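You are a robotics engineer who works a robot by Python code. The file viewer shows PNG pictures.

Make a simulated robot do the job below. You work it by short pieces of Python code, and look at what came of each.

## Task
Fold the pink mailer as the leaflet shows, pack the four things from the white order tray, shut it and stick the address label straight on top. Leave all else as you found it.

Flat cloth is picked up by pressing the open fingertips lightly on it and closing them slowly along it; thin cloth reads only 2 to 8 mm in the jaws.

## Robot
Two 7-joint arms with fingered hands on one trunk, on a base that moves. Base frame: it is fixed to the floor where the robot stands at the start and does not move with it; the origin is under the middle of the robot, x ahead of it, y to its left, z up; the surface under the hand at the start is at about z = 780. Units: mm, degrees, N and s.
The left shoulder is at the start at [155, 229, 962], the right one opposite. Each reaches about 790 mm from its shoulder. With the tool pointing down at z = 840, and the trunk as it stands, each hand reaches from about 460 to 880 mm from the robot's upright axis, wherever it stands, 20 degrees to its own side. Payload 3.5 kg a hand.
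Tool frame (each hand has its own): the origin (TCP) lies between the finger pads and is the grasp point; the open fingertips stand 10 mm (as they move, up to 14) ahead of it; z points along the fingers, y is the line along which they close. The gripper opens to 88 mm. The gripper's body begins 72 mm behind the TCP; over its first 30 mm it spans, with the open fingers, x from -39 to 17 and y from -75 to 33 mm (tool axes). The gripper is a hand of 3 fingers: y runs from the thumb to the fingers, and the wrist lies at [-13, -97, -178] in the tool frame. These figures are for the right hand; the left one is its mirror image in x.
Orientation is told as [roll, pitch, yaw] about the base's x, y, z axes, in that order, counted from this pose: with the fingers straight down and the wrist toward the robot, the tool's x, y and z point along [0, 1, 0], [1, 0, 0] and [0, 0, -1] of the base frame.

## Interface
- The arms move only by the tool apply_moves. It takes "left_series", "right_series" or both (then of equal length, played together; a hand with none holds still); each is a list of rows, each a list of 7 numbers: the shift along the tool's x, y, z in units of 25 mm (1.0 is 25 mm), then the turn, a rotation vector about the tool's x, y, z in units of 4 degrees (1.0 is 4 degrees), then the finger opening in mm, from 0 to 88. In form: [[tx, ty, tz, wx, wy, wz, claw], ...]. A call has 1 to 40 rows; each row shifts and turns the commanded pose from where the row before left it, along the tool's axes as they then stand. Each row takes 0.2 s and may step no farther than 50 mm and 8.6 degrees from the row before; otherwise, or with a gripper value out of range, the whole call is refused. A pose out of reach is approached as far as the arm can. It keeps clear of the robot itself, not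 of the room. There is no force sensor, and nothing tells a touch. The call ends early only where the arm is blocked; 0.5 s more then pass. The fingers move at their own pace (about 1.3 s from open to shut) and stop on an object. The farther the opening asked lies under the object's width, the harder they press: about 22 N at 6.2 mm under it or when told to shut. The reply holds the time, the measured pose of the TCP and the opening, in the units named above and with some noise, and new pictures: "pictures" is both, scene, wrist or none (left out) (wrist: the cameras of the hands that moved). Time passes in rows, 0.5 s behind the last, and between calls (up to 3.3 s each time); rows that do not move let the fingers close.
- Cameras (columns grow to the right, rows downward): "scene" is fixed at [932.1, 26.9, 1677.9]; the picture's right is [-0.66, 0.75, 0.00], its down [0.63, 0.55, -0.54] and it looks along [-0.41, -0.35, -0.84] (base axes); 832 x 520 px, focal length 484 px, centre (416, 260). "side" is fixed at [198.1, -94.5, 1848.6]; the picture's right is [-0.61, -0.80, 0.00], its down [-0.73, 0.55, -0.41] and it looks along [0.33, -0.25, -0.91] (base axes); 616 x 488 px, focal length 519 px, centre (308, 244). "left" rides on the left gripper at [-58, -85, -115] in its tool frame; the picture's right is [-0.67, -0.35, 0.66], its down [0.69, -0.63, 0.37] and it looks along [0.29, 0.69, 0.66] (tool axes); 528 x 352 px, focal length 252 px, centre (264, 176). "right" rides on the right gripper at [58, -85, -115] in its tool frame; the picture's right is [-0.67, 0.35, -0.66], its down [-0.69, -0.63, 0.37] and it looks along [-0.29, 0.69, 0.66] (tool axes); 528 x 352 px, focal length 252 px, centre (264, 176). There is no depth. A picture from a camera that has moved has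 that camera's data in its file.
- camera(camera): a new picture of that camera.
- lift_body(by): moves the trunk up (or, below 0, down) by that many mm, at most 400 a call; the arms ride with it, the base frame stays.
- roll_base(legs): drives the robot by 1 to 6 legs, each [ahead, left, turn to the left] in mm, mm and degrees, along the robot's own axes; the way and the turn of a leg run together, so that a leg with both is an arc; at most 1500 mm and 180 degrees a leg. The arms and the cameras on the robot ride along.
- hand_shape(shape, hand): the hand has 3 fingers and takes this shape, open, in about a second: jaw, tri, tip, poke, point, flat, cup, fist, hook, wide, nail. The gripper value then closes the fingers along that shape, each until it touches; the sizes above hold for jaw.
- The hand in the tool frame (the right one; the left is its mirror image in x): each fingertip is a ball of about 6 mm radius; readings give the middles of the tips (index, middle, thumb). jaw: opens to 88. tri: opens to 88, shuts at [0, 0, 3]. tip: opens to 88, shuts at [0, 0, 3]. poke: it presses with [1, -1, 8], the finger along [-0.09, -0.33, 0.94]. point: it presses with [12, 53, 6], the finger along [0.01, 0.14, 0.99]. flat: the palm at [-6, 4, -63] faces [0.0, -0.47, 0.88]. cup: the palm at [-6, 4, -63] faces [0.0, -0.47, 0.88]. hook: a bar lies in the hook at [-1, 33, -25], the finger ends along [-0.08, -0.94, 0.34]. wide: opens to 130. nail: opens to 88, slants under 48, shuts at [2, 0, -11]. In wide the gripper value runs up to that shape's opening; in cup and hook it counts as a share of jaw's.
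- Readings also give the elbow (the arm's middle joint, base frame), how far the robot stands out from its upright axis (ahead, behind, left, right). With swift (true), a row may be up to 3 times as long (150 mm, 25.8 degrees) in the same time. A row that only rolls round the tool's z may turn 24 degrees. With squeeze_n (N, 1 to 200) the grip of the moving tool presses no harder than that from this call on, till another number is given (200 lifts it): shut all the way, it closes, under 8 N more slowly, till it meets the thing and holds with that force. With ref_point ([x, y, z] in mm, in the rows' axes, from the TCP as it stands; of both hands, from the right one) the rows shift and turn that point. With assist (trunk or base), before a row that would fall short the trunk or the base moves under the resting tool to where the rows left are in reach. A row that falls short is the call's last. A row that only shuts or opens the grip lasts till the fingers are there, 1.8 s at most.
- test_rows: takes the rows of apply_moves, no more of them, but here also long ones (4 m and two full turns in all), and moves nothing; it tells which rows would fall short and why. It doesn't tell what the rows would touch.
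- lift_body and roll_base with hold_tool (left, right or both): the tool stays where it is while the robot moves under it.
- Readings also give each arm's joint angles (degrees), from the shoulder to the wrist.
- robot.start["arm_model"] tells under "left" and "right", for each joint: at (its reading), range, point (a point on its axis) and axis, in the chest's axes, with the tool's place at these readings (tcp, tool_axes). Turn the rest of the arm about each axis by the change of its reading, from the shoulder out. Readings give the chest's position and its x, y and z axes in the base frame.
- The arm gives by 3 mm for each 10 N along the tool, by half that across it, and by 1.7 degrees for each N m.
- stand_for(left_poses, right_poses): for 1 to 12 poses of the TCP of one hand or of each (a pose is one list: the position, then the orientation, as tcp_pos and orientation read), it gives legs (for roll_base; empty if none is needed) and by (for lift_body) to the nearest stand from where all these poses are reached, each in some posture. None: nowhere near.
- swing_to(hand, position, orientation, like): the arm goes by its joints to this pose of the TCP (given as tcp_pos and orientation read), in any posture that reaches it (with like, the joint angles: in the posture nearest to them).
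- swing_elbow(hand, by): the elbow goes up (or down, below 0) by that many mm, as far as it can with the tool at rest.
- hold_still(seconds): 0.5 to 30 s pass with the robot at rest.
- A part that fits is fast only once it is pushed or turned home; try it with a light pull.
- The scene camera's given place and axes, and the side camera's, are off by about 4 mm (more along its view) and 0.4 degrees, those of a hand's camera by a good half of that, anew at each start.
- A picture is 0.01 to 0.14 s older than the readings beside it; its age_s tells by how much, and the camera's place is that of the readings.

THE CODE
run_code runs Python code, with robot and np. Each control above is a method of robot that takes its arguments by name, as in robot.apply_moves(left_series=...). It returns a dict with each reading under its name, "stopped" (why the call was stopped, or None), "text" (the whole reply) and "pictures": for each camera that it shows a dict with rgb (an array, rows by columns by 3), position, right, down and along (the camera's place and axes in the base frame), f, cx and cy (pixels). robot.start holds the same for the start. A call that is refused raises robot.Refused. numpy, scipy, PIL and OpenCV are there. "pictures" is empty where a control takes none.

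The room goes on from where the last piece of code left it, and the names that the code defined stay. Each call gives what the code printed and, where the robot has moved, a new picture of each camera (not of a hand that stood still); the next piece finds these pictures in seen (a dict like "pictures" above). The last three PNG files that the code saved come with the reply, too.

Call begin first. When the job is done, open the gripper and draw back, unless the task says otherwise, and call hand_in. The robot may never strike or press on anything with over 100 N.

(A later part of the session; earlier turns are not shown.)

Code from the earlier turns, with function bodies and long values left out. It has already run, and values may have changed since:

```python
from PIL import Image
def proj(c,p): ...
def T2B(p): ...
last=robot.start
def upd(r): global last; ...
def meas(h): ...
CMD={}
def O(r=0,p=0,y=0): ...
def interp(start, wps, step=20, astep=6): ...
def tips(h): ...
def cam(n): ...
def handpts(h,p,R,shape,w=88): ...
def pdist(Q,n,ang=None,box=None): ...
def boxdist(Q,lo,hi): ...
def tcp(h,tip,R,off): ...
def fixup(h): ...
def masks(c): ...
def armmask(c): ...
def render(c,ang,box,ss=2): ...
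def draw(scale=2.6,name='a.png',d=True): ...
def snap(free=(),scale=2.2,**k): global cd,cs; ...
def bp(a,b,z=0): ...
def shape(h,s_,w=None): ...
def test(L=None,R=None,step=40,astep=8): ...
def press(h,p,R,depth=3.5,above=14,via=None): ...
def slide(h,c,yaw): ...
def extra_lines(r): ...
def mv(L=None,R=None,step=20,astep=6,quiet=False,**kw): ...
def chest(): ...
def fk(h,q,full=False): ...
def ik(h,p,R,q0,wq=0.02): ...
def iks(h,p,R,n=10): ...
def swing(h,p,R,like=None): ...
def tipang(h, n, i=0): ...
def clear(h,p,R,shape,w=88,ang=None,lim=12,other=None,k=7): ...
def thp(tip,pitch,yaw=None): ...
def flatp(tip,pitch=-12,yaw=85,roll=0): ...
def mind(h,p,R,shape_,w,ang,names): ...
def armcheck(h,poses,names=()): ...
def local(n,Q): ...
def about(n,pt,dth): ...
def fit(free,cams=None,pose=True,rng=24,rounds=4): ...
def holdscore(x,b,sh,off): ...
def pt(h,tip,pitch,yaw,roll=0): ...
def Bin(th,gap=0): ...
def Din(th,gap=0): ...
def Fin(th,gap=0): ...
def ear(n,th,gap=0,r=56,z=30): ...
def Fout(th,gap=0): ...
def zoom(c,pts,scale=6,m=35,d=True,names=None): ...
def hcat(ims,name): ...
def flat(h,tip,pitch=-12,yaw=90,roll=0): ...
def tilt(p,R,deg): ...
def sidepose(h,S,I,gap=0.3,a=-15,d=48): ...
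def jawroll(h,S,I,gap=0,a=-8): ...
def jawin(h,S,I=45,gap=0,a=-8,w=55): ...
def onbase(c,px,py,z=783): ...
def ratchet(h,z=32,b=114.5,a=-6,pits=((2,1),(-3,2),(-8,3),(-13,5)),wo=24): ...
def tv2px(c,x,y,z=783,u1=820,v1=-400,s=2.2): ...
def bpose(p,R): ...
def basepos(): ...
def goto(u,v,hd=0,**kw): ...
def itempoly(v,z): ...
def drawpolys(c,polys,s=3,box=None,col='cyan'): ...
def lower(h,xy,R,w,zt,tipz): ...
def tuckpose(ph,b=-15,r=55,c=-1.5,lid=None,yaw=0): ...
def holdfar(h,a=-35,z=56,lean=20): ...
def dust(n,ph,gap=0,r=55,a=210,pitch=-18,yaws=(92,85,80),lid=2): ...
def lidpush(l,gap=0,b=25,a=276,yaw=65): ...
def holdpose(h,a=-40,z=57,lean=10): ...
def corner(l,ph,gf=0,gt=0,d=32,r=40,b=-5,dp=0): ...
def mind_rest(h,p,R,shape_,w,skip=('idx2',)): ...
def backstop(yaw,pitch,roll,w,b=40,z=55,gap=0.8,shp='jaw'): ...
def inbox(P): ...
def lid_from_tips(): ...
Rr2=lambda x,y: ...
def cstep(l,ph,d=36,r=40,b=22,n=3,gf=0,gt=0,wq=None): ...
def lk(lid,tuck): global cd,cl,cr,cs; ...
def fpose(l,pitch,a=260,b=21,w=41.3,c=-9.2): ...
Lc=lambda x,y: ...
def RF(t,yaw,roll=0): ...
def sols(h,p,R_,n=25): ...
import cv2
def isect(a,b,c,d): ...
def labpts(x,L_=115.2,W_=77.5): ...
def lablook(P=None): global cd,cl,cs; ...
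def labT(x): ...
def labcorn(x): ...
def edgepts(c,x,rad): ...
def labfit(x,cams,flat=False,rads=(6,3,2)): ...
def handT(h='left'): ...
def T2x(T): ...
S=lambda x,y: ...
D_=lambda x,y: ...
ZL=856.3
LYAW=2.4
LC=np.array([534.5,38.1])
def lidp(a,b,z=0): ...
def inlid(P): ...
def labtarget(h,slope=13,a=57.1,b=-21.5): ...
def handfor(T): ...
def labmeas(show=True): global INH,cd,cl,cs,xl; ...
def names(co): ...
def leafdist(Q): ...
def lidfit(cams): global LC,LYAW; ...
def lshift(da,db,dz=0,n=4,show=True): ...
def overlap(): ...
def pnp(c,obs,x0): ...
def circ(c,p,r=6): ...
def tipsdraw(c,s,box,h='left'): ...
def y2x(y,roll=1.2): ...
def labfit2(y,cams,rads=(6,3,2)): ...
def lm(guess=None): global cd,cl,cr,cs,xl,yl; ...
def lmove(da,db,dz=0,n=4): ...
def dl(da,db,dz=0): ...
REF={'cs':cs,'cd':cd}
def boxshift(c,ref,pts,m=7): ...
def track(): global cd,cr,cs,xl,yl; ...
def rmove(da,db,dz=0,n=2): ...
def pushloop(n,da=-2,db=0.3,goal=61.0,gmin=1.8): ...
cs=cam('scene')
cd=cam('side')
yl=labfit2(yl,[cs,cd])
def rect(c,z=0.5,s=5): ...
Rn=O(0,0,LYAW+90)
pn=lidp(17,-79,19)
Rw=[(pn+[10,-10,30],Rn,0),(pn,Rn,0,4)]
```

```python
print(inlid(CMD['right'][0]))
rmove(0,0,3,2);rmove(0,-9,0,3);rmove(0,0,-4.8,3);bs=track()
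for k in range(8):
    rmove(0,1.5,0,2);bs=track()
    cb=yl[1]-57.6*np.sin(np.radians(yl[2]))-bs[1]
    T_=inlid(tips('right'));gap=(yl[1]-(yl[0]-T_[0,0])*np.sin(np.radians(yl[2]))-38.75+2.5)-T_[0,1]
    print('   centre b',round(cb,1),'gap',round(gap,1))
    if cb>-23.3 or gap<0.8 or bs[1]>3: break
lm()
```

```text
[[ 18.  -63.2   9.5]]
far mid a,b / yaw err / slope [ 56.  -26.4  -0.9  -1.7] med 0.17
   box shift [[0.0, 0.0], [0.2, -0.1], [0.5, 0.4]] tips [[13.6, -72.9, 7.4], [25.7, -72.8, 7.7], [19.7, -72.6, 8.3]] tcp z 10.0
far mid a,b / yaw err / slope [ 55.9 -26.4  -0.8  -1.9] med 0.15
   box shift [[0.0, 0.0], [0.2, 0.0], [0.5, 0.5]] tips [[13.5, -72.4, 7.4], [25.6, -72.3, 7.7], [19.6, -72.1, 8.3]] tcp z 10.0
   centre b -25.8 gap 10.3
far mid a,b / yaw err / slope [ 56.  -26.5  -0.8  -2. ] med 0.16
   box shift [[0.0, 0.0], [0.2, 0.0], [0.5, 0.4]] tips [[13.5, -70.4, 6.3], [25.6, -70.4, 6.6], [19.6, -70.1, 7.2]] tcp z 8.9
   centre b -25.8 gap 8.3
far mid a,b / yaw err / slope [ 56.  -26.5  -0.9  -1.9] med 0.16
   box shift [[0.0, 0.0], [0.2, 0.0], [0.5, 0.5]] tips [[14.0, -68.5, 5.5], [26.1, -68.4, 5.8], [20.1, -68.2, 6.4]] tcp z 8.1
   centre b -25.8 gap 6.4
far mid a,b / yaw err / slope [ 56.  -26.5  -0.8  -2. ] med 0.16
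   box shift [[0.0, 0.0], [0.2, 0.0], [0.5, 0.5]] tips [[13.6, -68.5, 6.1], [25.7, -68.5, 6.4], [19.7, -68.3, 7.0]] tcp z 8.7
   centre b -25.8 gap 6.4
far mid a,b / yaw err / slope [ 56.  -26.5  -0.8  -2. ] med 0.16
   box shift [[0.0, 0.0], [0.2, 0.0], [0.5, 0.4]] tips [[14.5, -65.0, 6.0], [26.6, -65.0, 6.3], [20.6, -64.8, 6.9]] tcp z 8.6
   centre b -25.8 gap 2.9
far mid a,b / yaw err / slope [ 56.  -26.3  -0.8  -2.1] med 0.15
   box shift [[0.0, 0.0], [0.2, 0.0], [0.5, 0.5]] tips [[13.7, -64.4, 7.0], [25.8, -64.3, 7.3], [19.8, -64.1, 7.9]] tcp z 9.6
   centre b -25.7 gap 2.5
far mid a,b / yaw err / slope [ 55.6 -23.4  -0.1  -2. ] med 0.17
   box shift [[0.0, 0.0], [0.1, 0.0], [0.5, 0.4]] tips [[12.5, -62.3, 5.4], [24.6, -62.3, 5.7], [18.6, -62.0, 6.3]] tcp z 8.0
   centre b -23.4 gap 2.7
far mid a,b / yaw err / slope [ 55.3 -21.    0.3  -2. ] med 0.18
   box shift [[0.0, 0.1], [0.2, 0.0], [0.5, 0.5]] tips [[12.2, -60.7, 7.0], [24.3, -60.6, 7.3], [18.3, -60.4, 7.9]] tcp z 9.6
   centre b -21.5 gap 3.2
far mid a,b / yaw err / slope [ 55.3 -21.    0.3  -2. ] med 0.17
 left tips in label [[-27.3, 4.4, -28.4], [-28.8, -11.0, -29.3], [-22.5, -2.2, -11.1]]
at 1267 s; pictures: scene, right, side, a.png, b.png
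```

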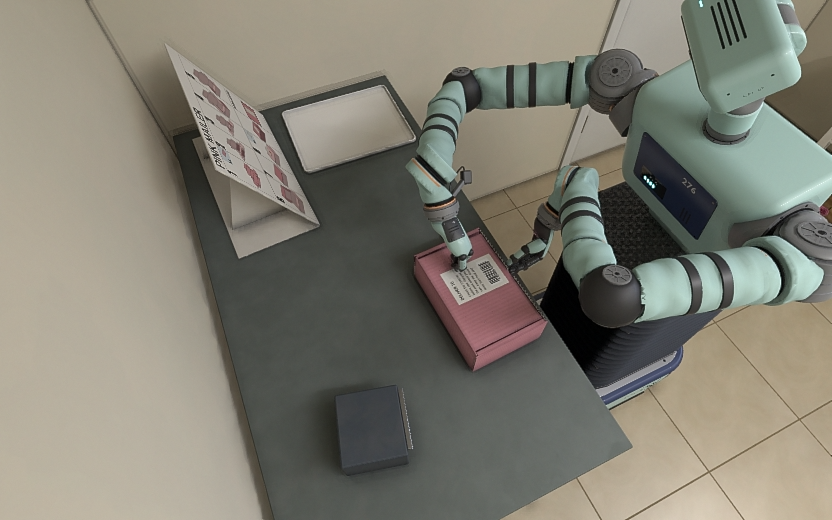

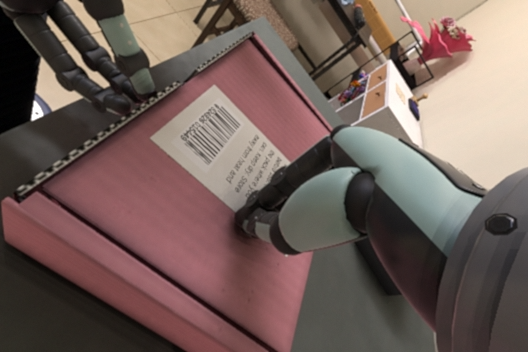

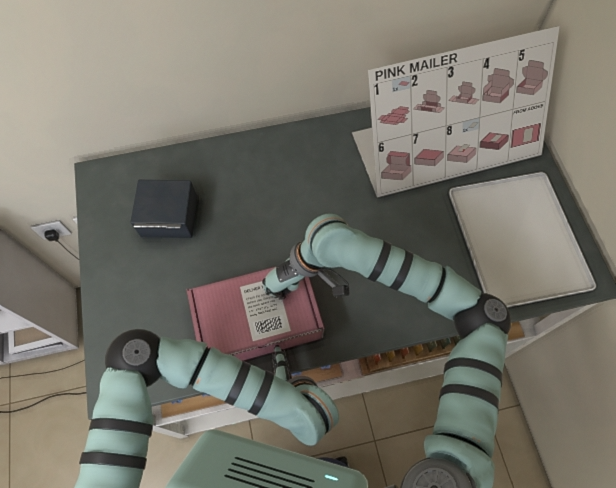

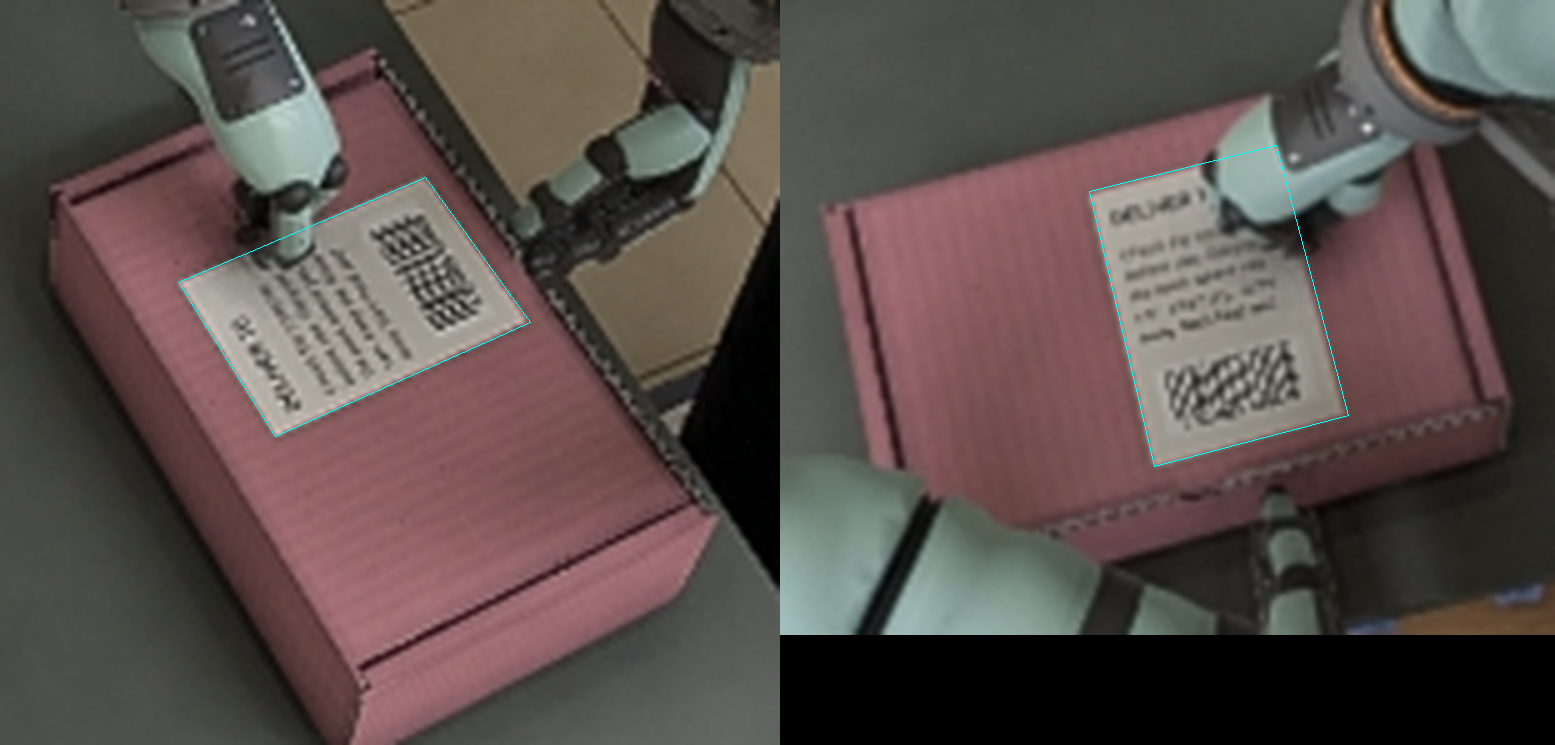

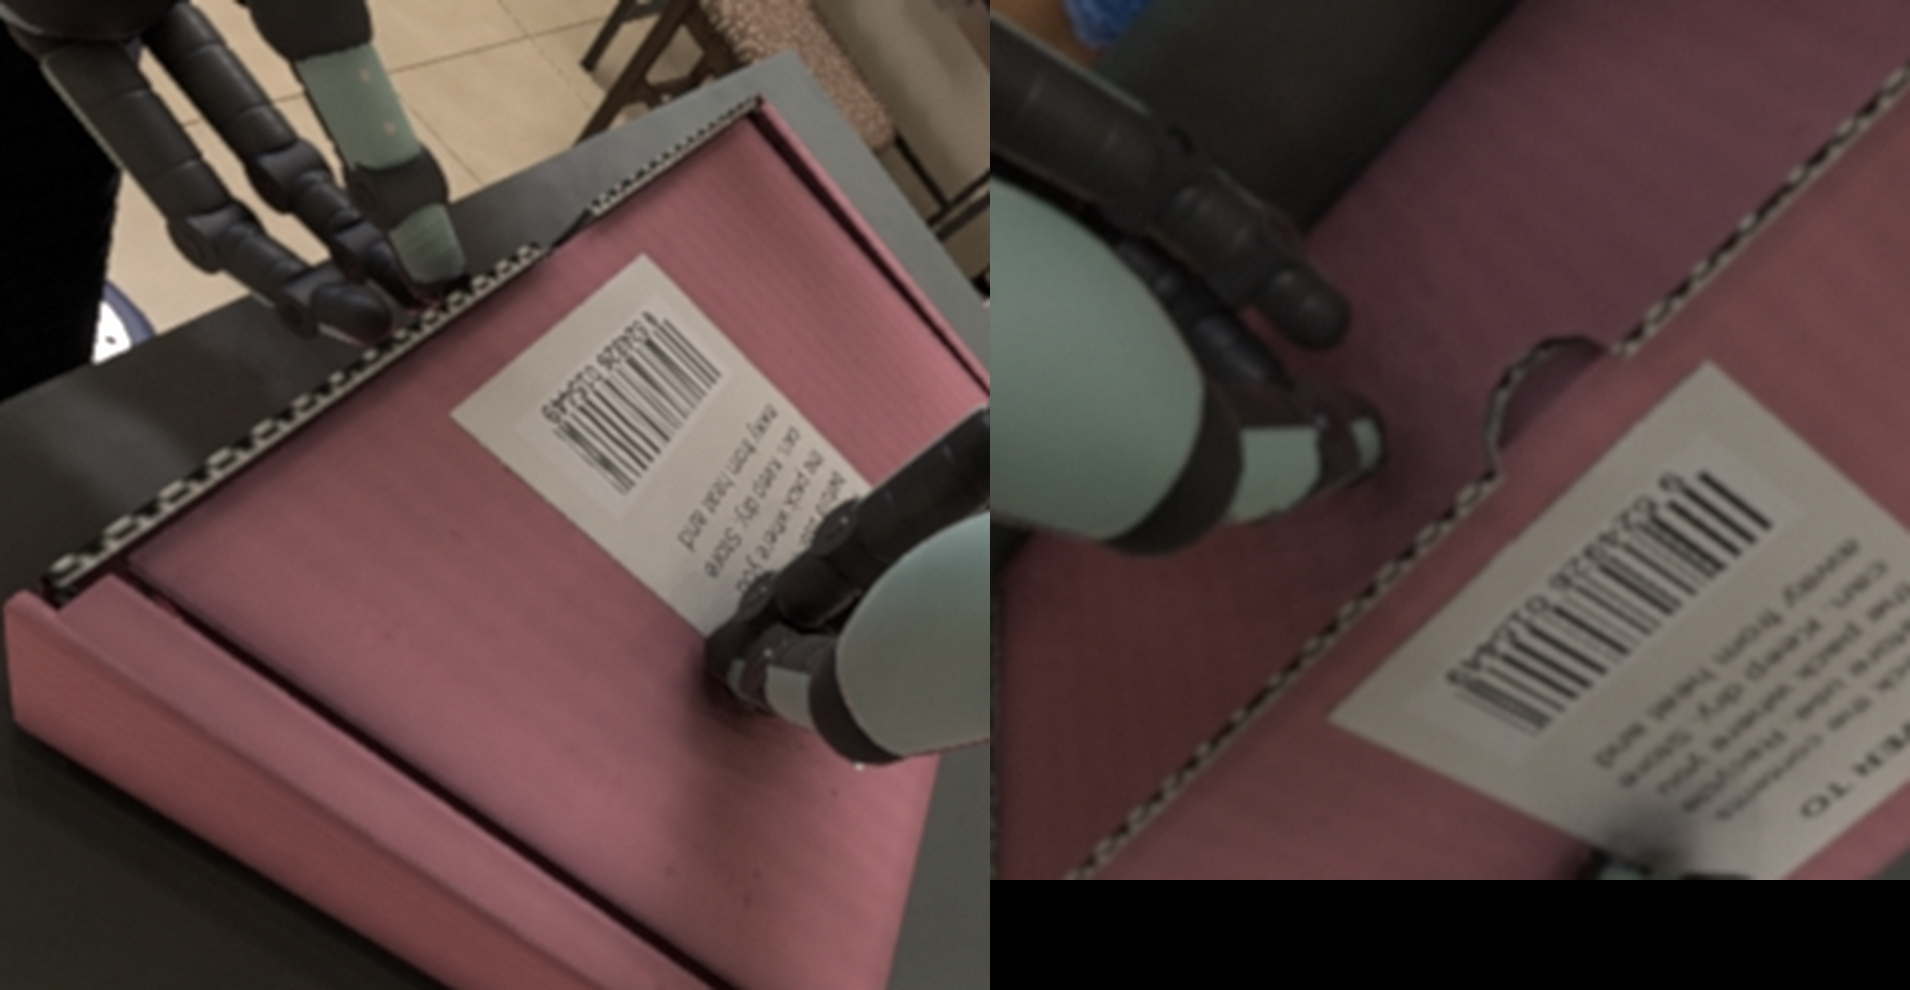

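```python
rmove(0,-2,6,3);rmove(0,0,6,2)
track()
p=lidp(4,-19,18);mv(R=[(p,Rn,0,5)],quiet=True);fixup('right');CMD['right']=(CMD['right'][0],CMD['right'][1],0)
mv(R=[(lidp(4,-19,11),Rn,0,4)],quiet=True)
for k in range(9):
    rmove(0,0,-1,2)
    zc=inlid(CMD['right'][0])[0,2];zm=inlid(meas('right')[0])[0,2]
    print(zc,zm,last['right_fingertips']);track()
    if zm-zc>2.6 or yl[3]<-3.8: break
lm()
```

```text
far mid a,b / yaw err / slope [ 55.2 -20.6   0.4  -1.5] med 0.13
   box shift [[0.0, 0.0], [0.1, 0.0], [0.5, 0.5]] tips [[12.8, -64.1, 17.2], [24.9, -64.1, 17.5], [18.9, -63.8, 18.1]] tcp z 19.8
10.0 9.1 [[5.2, 0.0, 2.6], [-6.9, 0.1, 2.3], [-0.9, 0.3, 1.7]]
far mid a,b / yaw err / slope [ 55.5 -20.8   0.3  -2. ] med 0.19
   box shift [[0.0, 0.0], [0.2, 0.0], [-0.1, 1.1]] tips [[-1.3, -17.6, 6.5], [10.8, -17.4, 6.8], [4.8, -17.3, 7.4]] tcp z 9.1
9.0 8.6 [[5.2, 0.0, 2.6], [-6.9, 0.1, 2.3], [-0.9, 0.3, 1.7]]
far mid a,b / yaw err / slope [ 55.5 -20.7   0.4  -2. ] med 0.19
   box shift [[0.0, 0.0], [0.1, 0.0], [-0.1, 1.1]] tips [[-1.3, -17.2, 6.0], [10.8, -17.0, 6.3], [4.8, -16.9, 6.9]] tcp z 8.6
8.0 8.6 [[5.2, 0.0, 2.6], [-6.9, 0.1, 2.3], [-0.9, 0.3, 1.7]]
far mid a,b / yaw err / slope [ 55.5 -20.7   0.3  -2. ] med 0.17
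   box shift [[0.0, 0.0], [0.2, 0.0], [-0.1, 1.1]] tips [[-1.3, -17.2, 6.0], [10.8, -17.0, 6.3], [4.8, -16.9, 6.9]] tcp z 8.6
7.0 9.0 [[5.2, 0.0, 2.6], [-6.9, 0.1, 2.3], [-0.9, 0.3, 1.7]]
far mid a,b / yaw err / slope [ 55.5 -20.7   0.4  -1.9] med 0.17
   box shift [[0.0, 0.0], [0.2, 0.0], [-0.1, 1.1]] tips [[0.2, -16.8, 6.4], [12.3, -16.6, 6.7], [6.3, -16.4, 7.3]] tcp z 9.0
6.0 8.9 [[5.2, 0.0, 2.6], [-6.9, 0.1, 2.3], [-0.9, 0.3, 1.7]]
far mid a,b / yaw err / slope [ 55.5 -20.6   0.4  -1.9] med 0.17
   box shift [[0.0, 0.0], [0.1, 0.0], [-0.1, 1.1]] tips [[0.2, -16.6, 6.3], [12.3, -16.5, 6.6], [6.3, -16.3, 7.2]] tcp z 8.9
far mid a,b / yaw err / slope [ 55.5 -20.6   0.4  -2. ] med 0.18
 left tips in label [[-28.9, 3.6, -28.0], [-30.4, -11.8, -28.9], [-24.1, -3.1, -10.7]]
at 1274 s; pictures: scene, right, side, a.png, b.png
```

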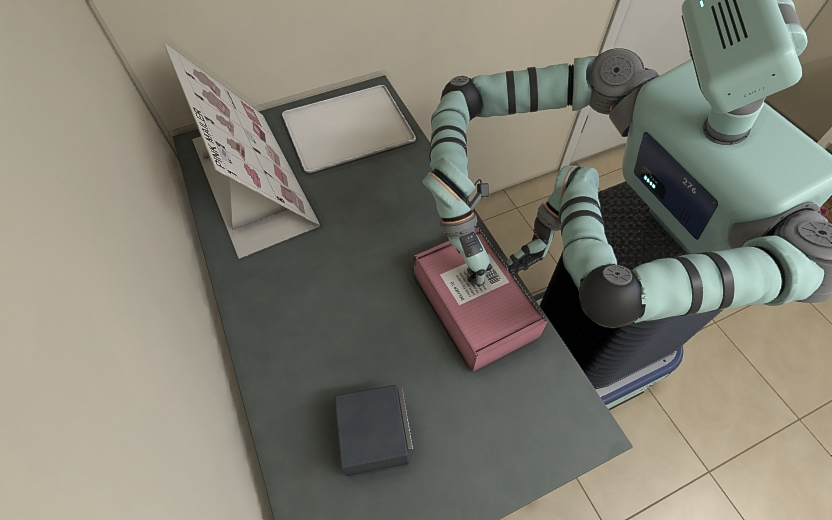

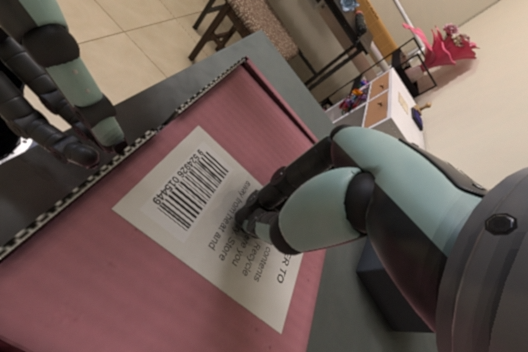

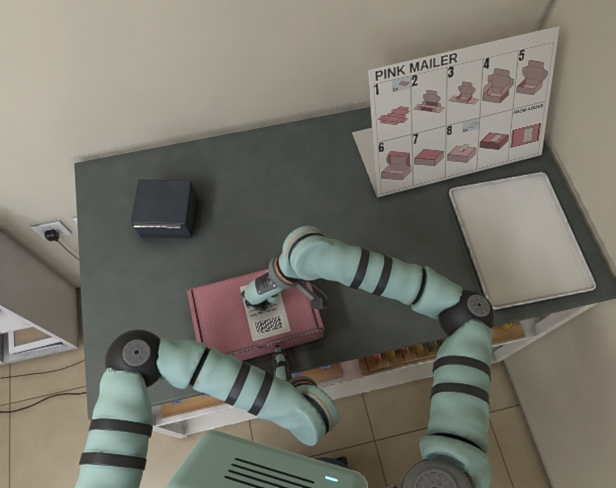

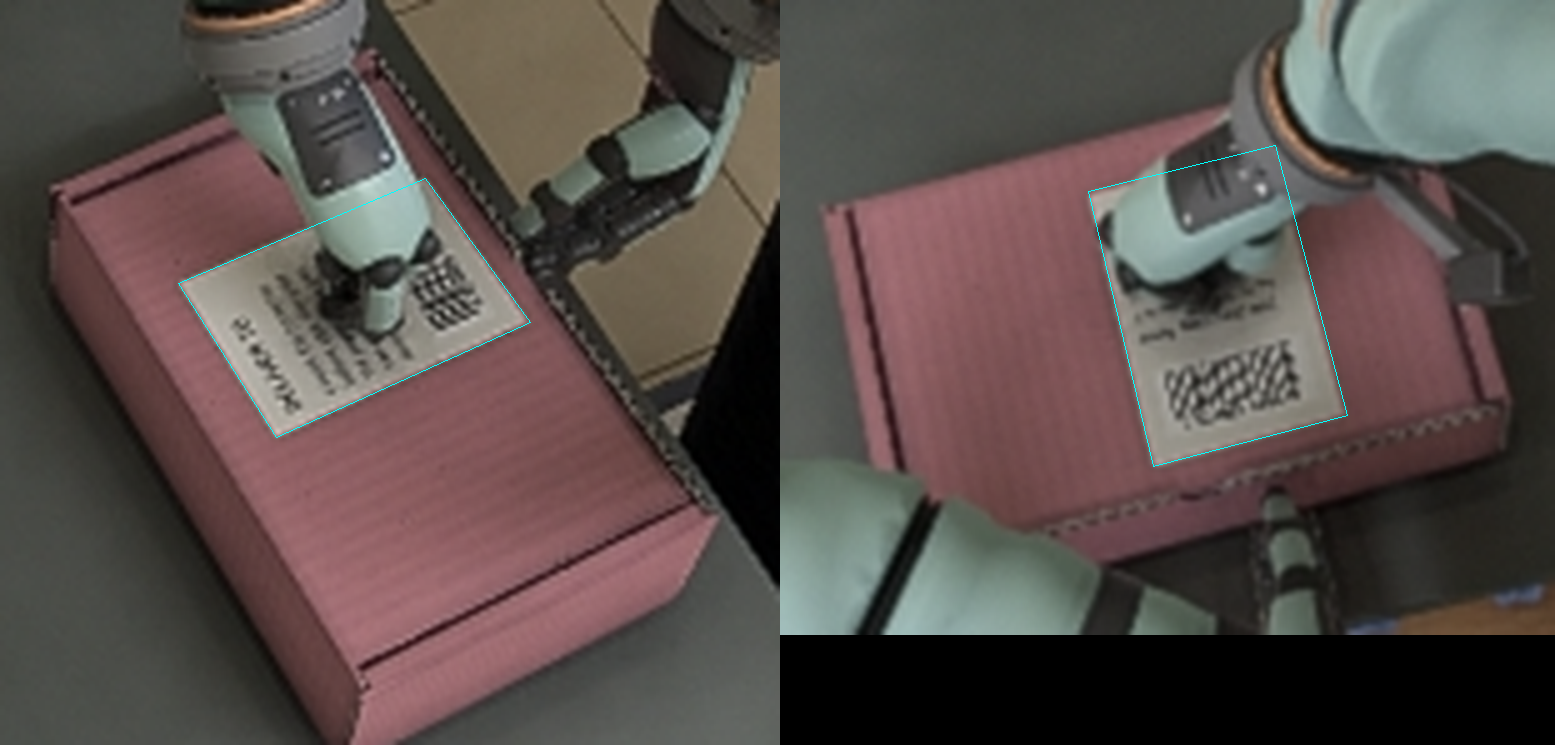

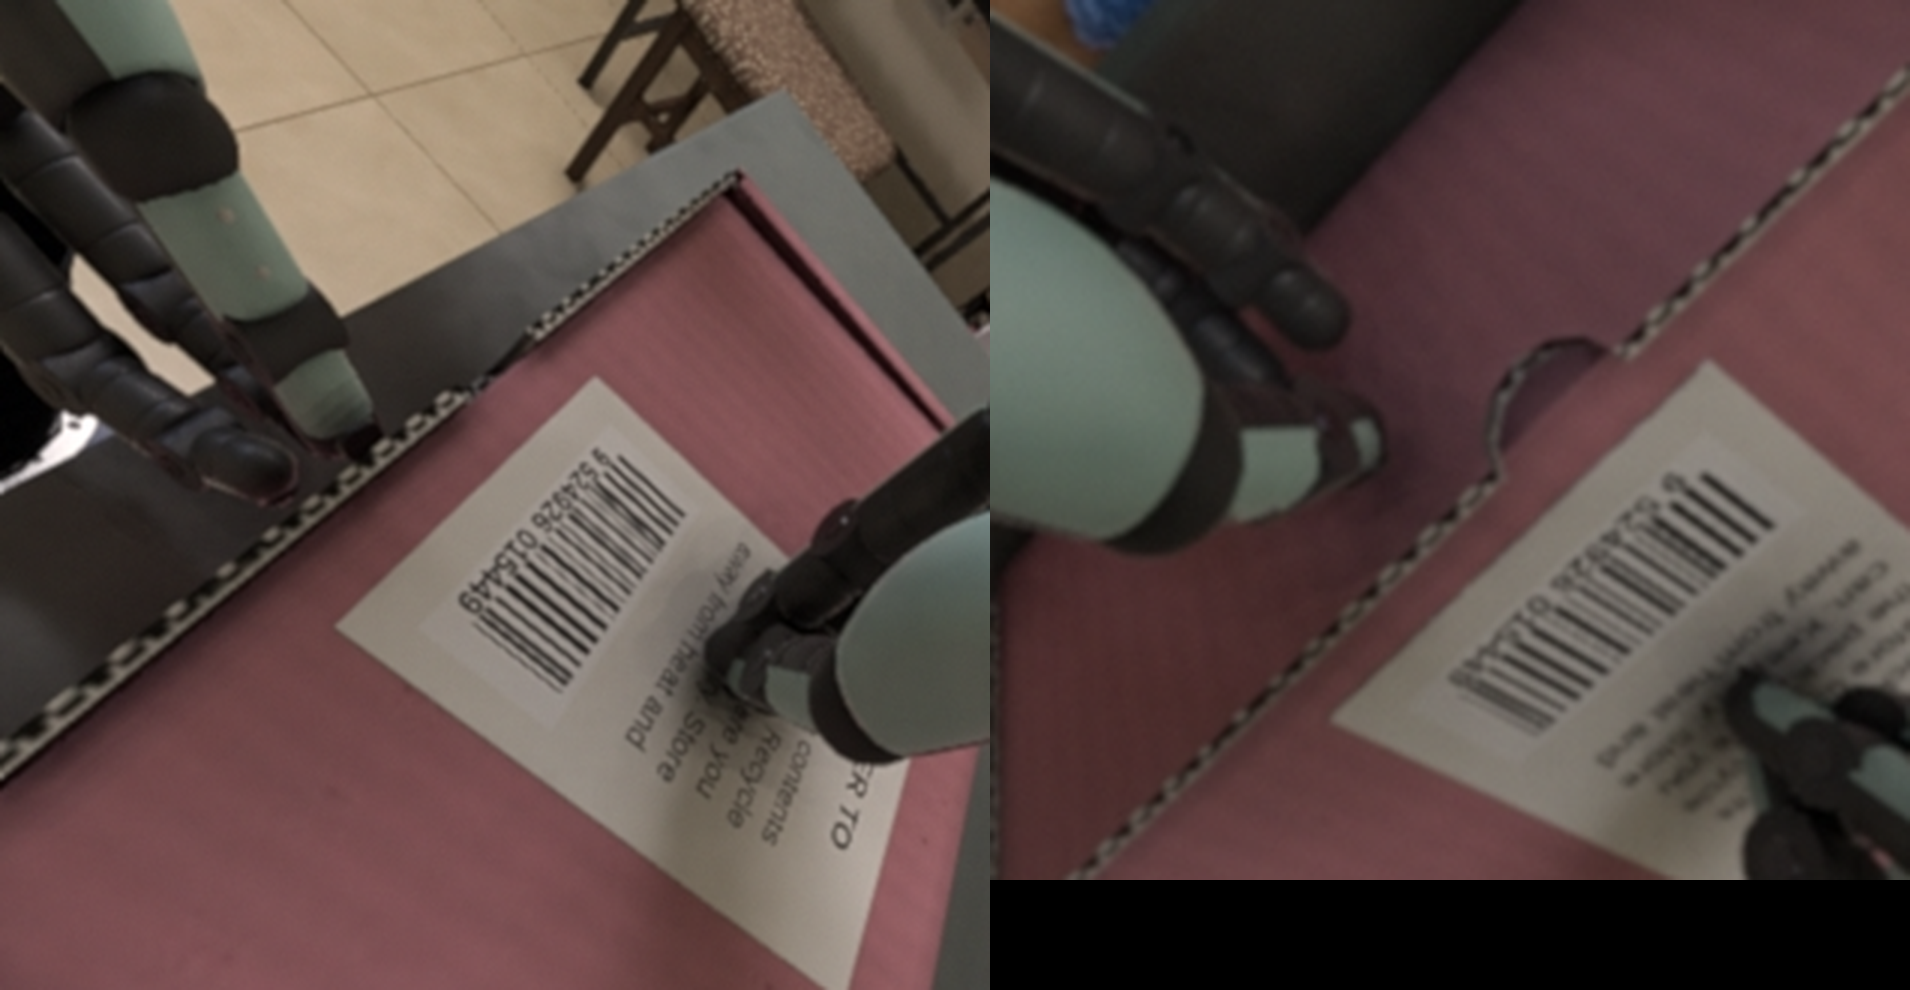

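```python
rmove(0,0,-1.2,2);upd(robot.hold_still(seconds=2))
print(inlid(CMD['right'][0]),inlid(meas('right')[0]))
rmove(0,0,14,4)
pl,Rl,wl=CMD['left']
L=[(pl+dl(-14,0,0),Rl,wl),(pl+dl(-14,20,90),Rl,wl),(lidp(-30,240,130),RF(18,-10),30)]
for q in interp(CMD['left'],L,30,8): 
    s=clear('left',q[0],q[1],'jaw',6,other=('right',)+CMD['right'][:2]+('jaw',0),lim=8,k=2)
    if s: print(q[0].round(),s)
if test(L=L):
    mv(L=L,step=15)
    for a,b in [(38,3),(38,-42),(-1,-42),(-1,3),(-42,3),(-42,-42)]:
        z=8.8+0.035*(a-4)
        mv(R=[(lidp(a,b,z+9),Rn,0,4)],quiet=True);fixup('right');CMD['right']=(CMD['right'][0],CMD['right'][1],0)
        mv(R=[(lidp(a,b,z+1),Rn,0,3),(lidp(a,b,z-3.5),Rn,0,3),(lidp(a,b,z-3.5),Rn,0,4)],quiet=True)
        print((a,b),'give',(meas('right')[0][2]-CMD['right'][0][2]).round(1),inlid(tips('right'))[:2].tolist())
        mv(R=[(lidp(a,b,z+9),Rn,0,3)],quiet=True)
    track();lm()
```

```text
[[  4.  -19.    4.8]] [[  5.4 -16.7   8.9]]
11 rows: ['left hand would fall short: row 8, 9, 10, 11 (row 8: joint 4 at its end (1 is at the shoulder); short by 7.0 mm and 0.0 degrees; another posture of the arm reaches the last pose; with assist the robot looks for a place from which the rows are in reach)']
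at 1278 s; pictures: scene, right, side
```

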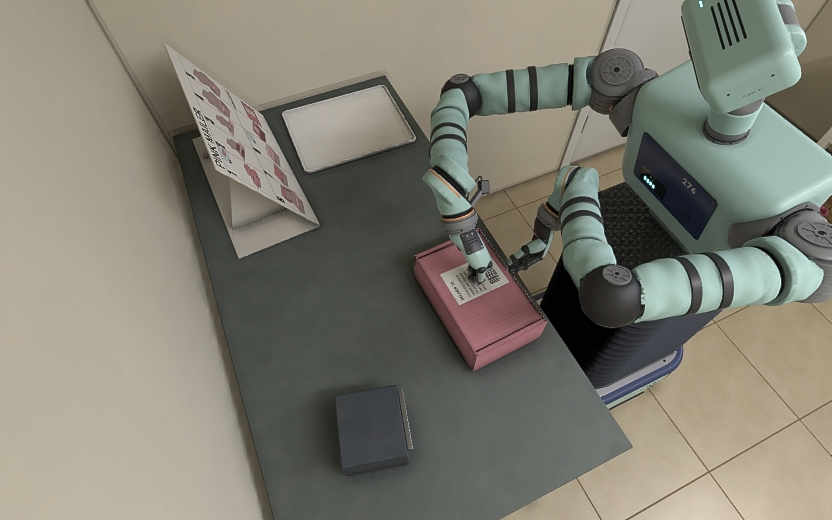

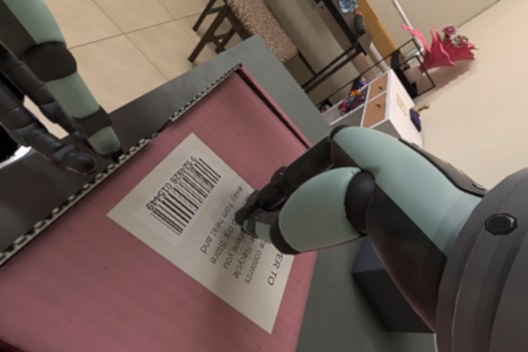

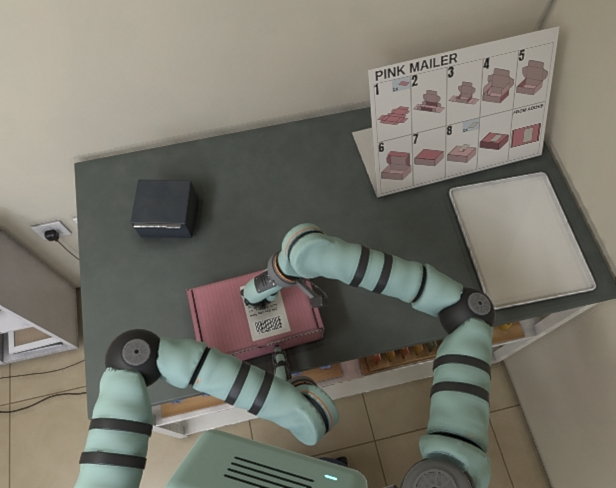

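```python
pl,Rl,wl=CMD['left']
print(inlid(tips('left')), inlid(tips('right')))
print(np.round(last['left_joint angles']), np.round(last['right_joint angles']))
for end,Re in [(lidp(60,220,120),RF(18,-10)),(lidp(80,230,130),RF(18,10)),(lidp(40,200,110),RF(18,0)),(lidp(0,200,100),RF(18,0))]:
    print(end.round())
    test(L=[(pl+dl(-14,0,0),Rl,wl),(pl+dl(-14,20,90),Rl,wl),(pl+dl(10,150,130),Rl,wl),(end,Re,wl)])
print(last['text'])
```

```text
[[-85.8 -16.6 -32. ]
 [-87.2 -31.9 -33.3]
 [-81.5 -23.6 -14.7]] [[ -1.5 -15.2  16.2]
 [ 10.6 -15.1  16.5]
 [  4.6 -14.9  17.1]]
[ 106.   12.  -90.  114.  102. -127.   -9.] [ 80.  50. -52. 100. 122. -81.  -7.]
[585. 260. 976.]
13 rows: ['every row is in reach']
[605. 271. 986.]
13 rows: ['every row is in reach']
[566. 240. 966.]
12 rows: ['every row is in reach']
[526. 238. 956.]
11 rows: ['every row is in reach']
time: 1277.9
left_tcp_pos: [412.1, -176.6, 833.2]
left_orientation: [-18.9, 72.3, 140.2]
left_width: 4.1
left_shape: jaw
left_fingertips: [[-5.2, 8.6, 4.3], [10.2, 8.8, 2.7], [0.1, -9.8, 3.1]]
left_joint angles: [106.0, 12.4, -89.9, 113.9, 101.8, -127.3, -8.9]
left_elbow: [487.6, 20.9, 1051.4]
right_tcp_pos: [499.2, -204.2, 875.1]
right_orientation: [-0.1, -0.2, 67.9]
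right_width: 0.0
right_shape: jaw
right_fingertips: [[5.2, 0.0, 2.6], [-6.9, 0.1, 2.3], [-0.9, 0.3, 1.7]]
right_joint angles: [80.1, 49.6, -52.2, 99.8, 121.7, -81.4, -7.3]
right_elbow: [235.2, -455.0, 1002.8]
right joints allow a turn about the tool's z of: [130.0, -60.0]
trunk travel left (down, up): [-141.0, 314.0]
robot x, y, heading: [55.3, 44.9, -24.3]
stands out: [580.0, 248.0, 305.0, 451.0]
chest position: [100.8, 22.9, 1056.5]
chest axes: [[0.8796, -0.398, -0.2605], [0.4125, 0.911, 0.001], [0.2369, -0.1083, 0.9655]]
at 1278 s; pictures: scene, side
```

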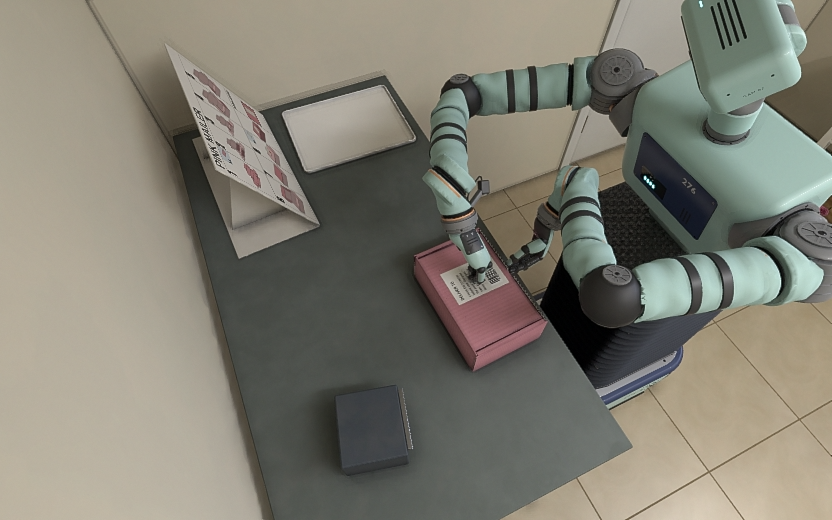

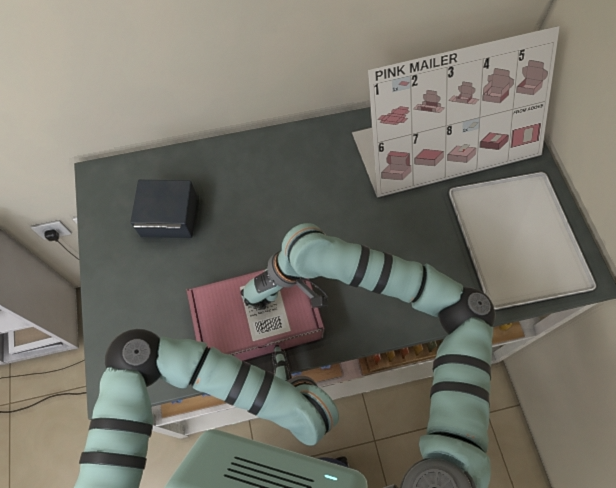

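```python
lm()
from PIL import Image
Image.fromarray(cs['rgb']).resize((1664,1040),Image.LANCZOS).save('c.png')
```

```text
far mid a,b / yaw err / slope [ 55.5 -20.7   0.3  -1.9] med 0.21
 left tips in label [[-27.1, 4.4, -28.2], [-28.6, -11.0, -29.1], [-22.3, -2.3, -10.9]]
at 1278 s; pictures: a.png, b.png, c.png
```

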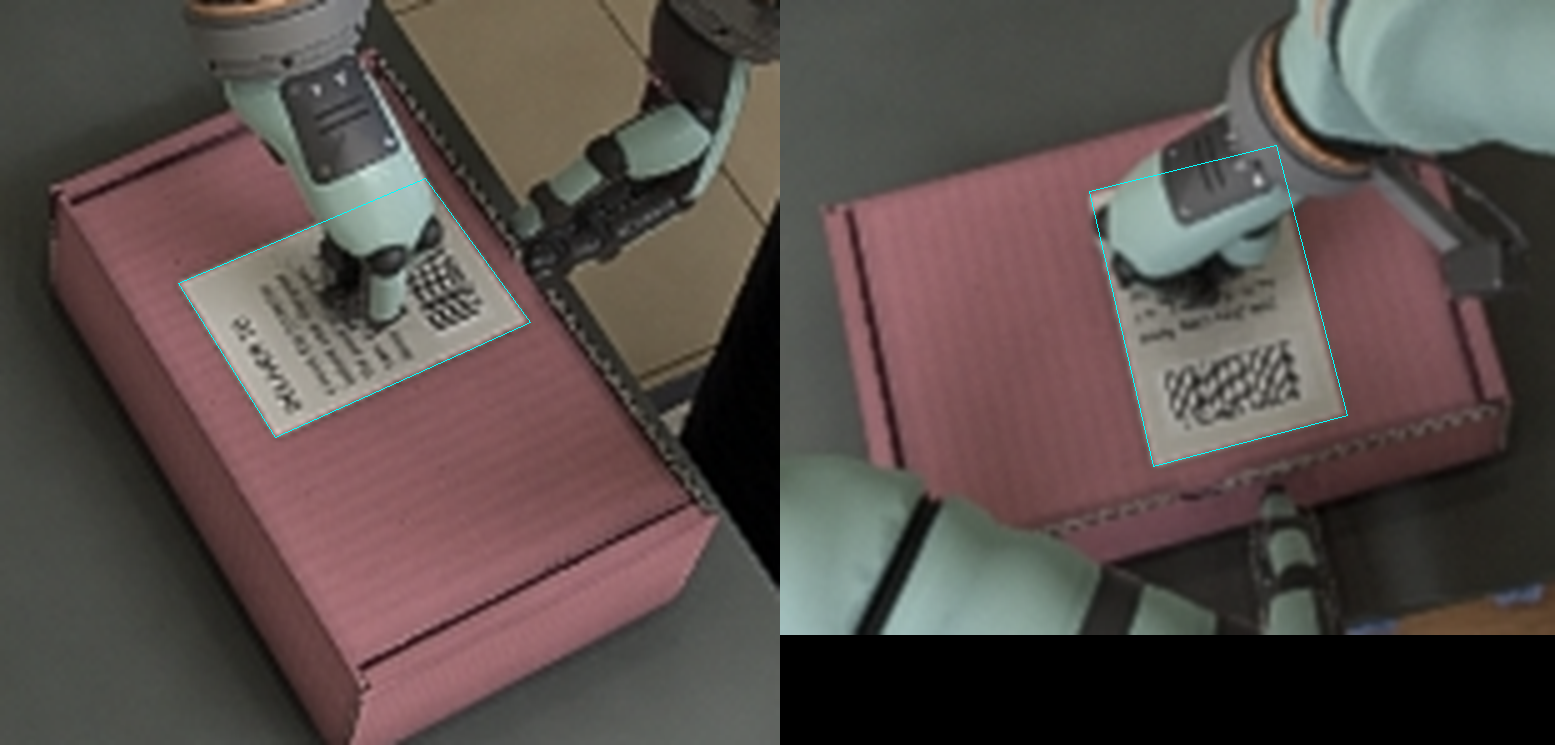

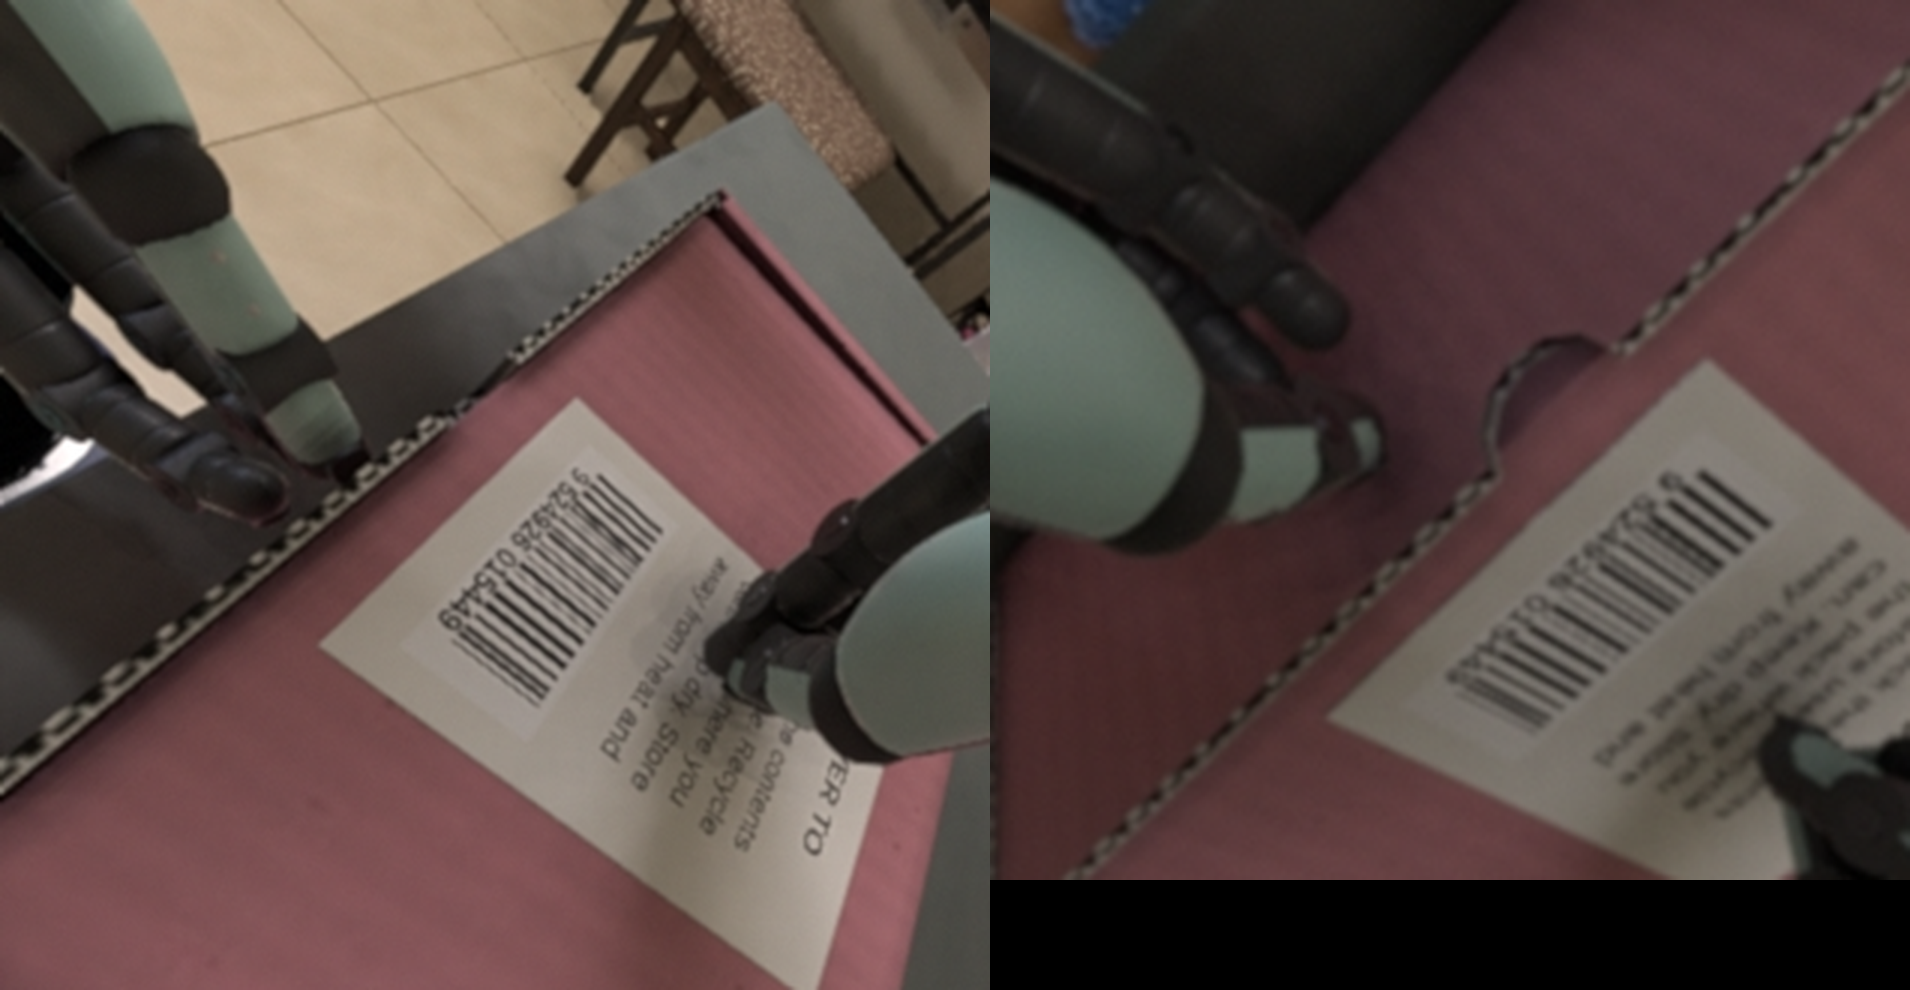

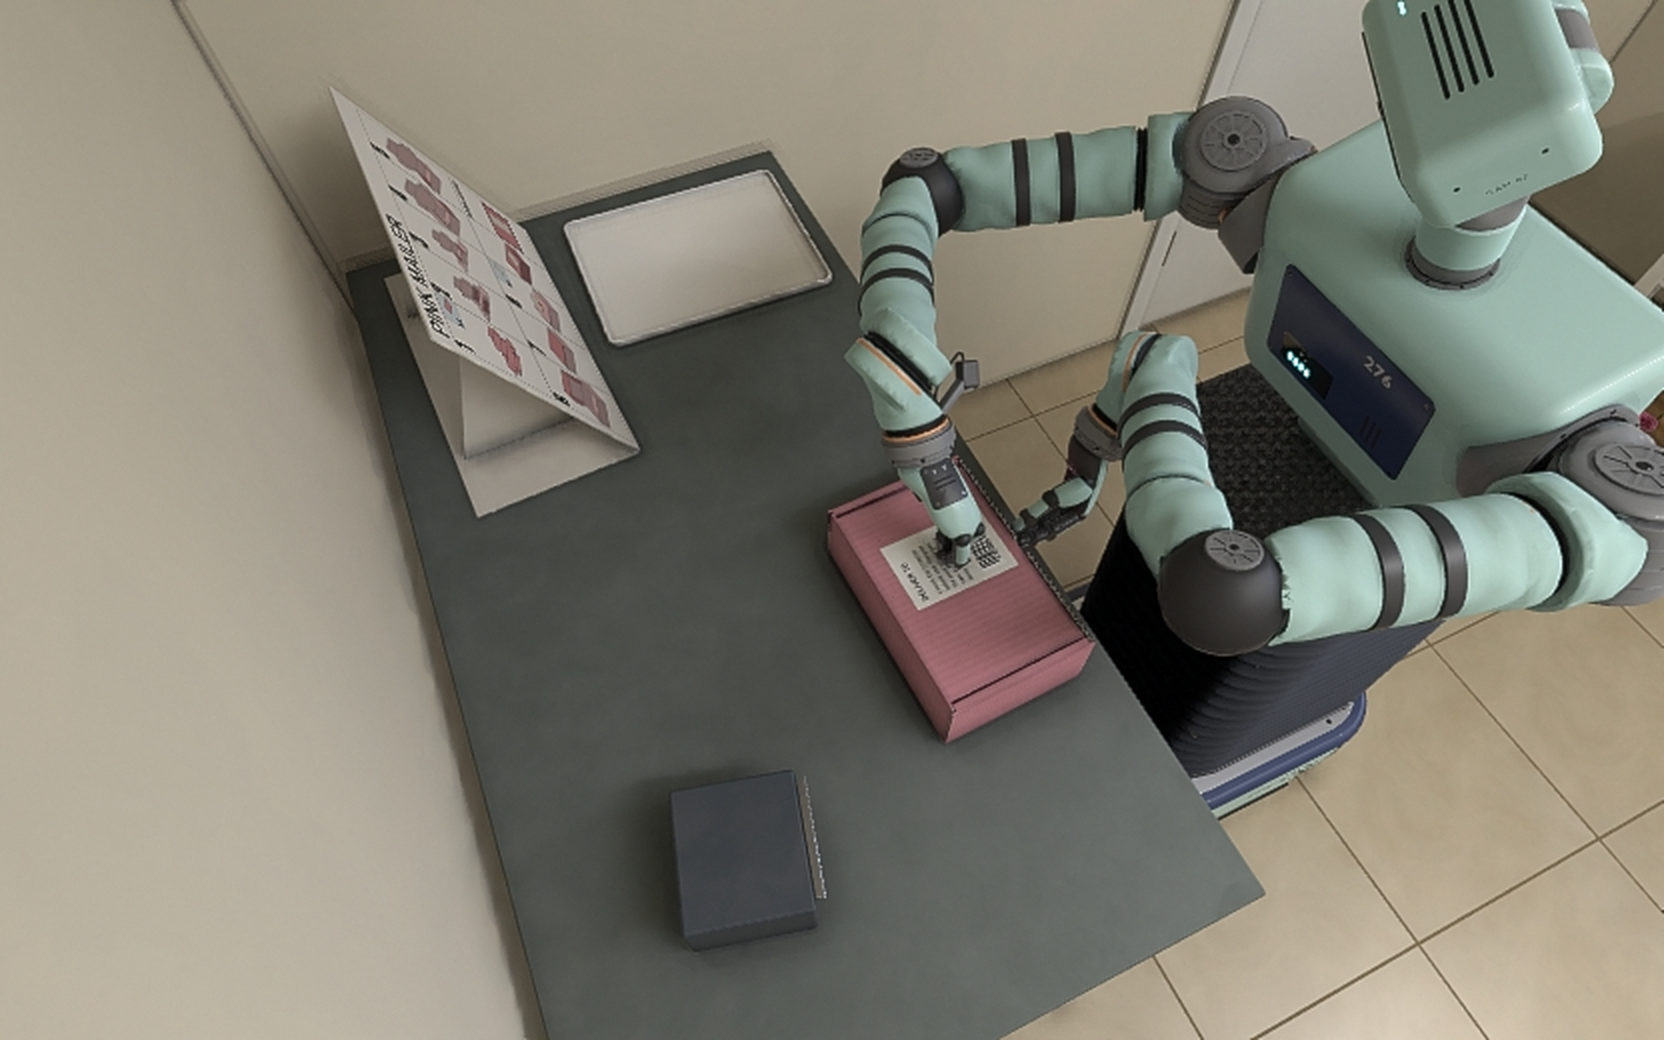

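```python
pl,Rl,wl=CMD['left']
path=[(pl+dl(-14,0,0),Rl,wl),(pl+dl(-14,20,90),Rl,wl),(pl+dl(10,150,130),Rl,wl),(lidp(40,220,120),RF(18,0),wl)]
pr,Rr_,wr=CMD['right']
for p,R_,w in path:
    print(inlid(p), clear('left',p,R_,'jaw',w,other=('right',pr,Rr_,'jaw',0)))
if test(L=path):
    mv(L=path[:1],step=5)
    mv(L=path[1:],step=15)
track()
```

```text
[[-103.  -25.  -22.]] 
[[-103.   -5.   68.]] 
[[-79. 125. 108.]] 
[[ 40. 220. 120.]] 
12 rows: ['every row is in reach']
left at [436.1  11.7 831.2] [-19.1  72.2 164.8] err [ 3.5  2.9 -3.1] w 4.1 q [107, 11, -91, 115, 103, -127, -6]
left at [566.9 260.4 976.5] [ -0.8  71.9 178.9] err [1.6 0.8 0.2] w 4.1 q [84, 70, -48, 131, 103, -114, -67]
far mid a,b / yaw err / slope [ 55.5 -20.8   0.3  -2.1] med 0.15
   box shift [[0.3, 0.2], [0.0, -0.3], [-0.9, 16.1]] tips [[0.0, -14.9, 14.8], [12.1, -14.8, 15.1], [6.1, -14.6, 15.7]] tcp z 17.4
at 1286 s; pictures: scene, left, side
```

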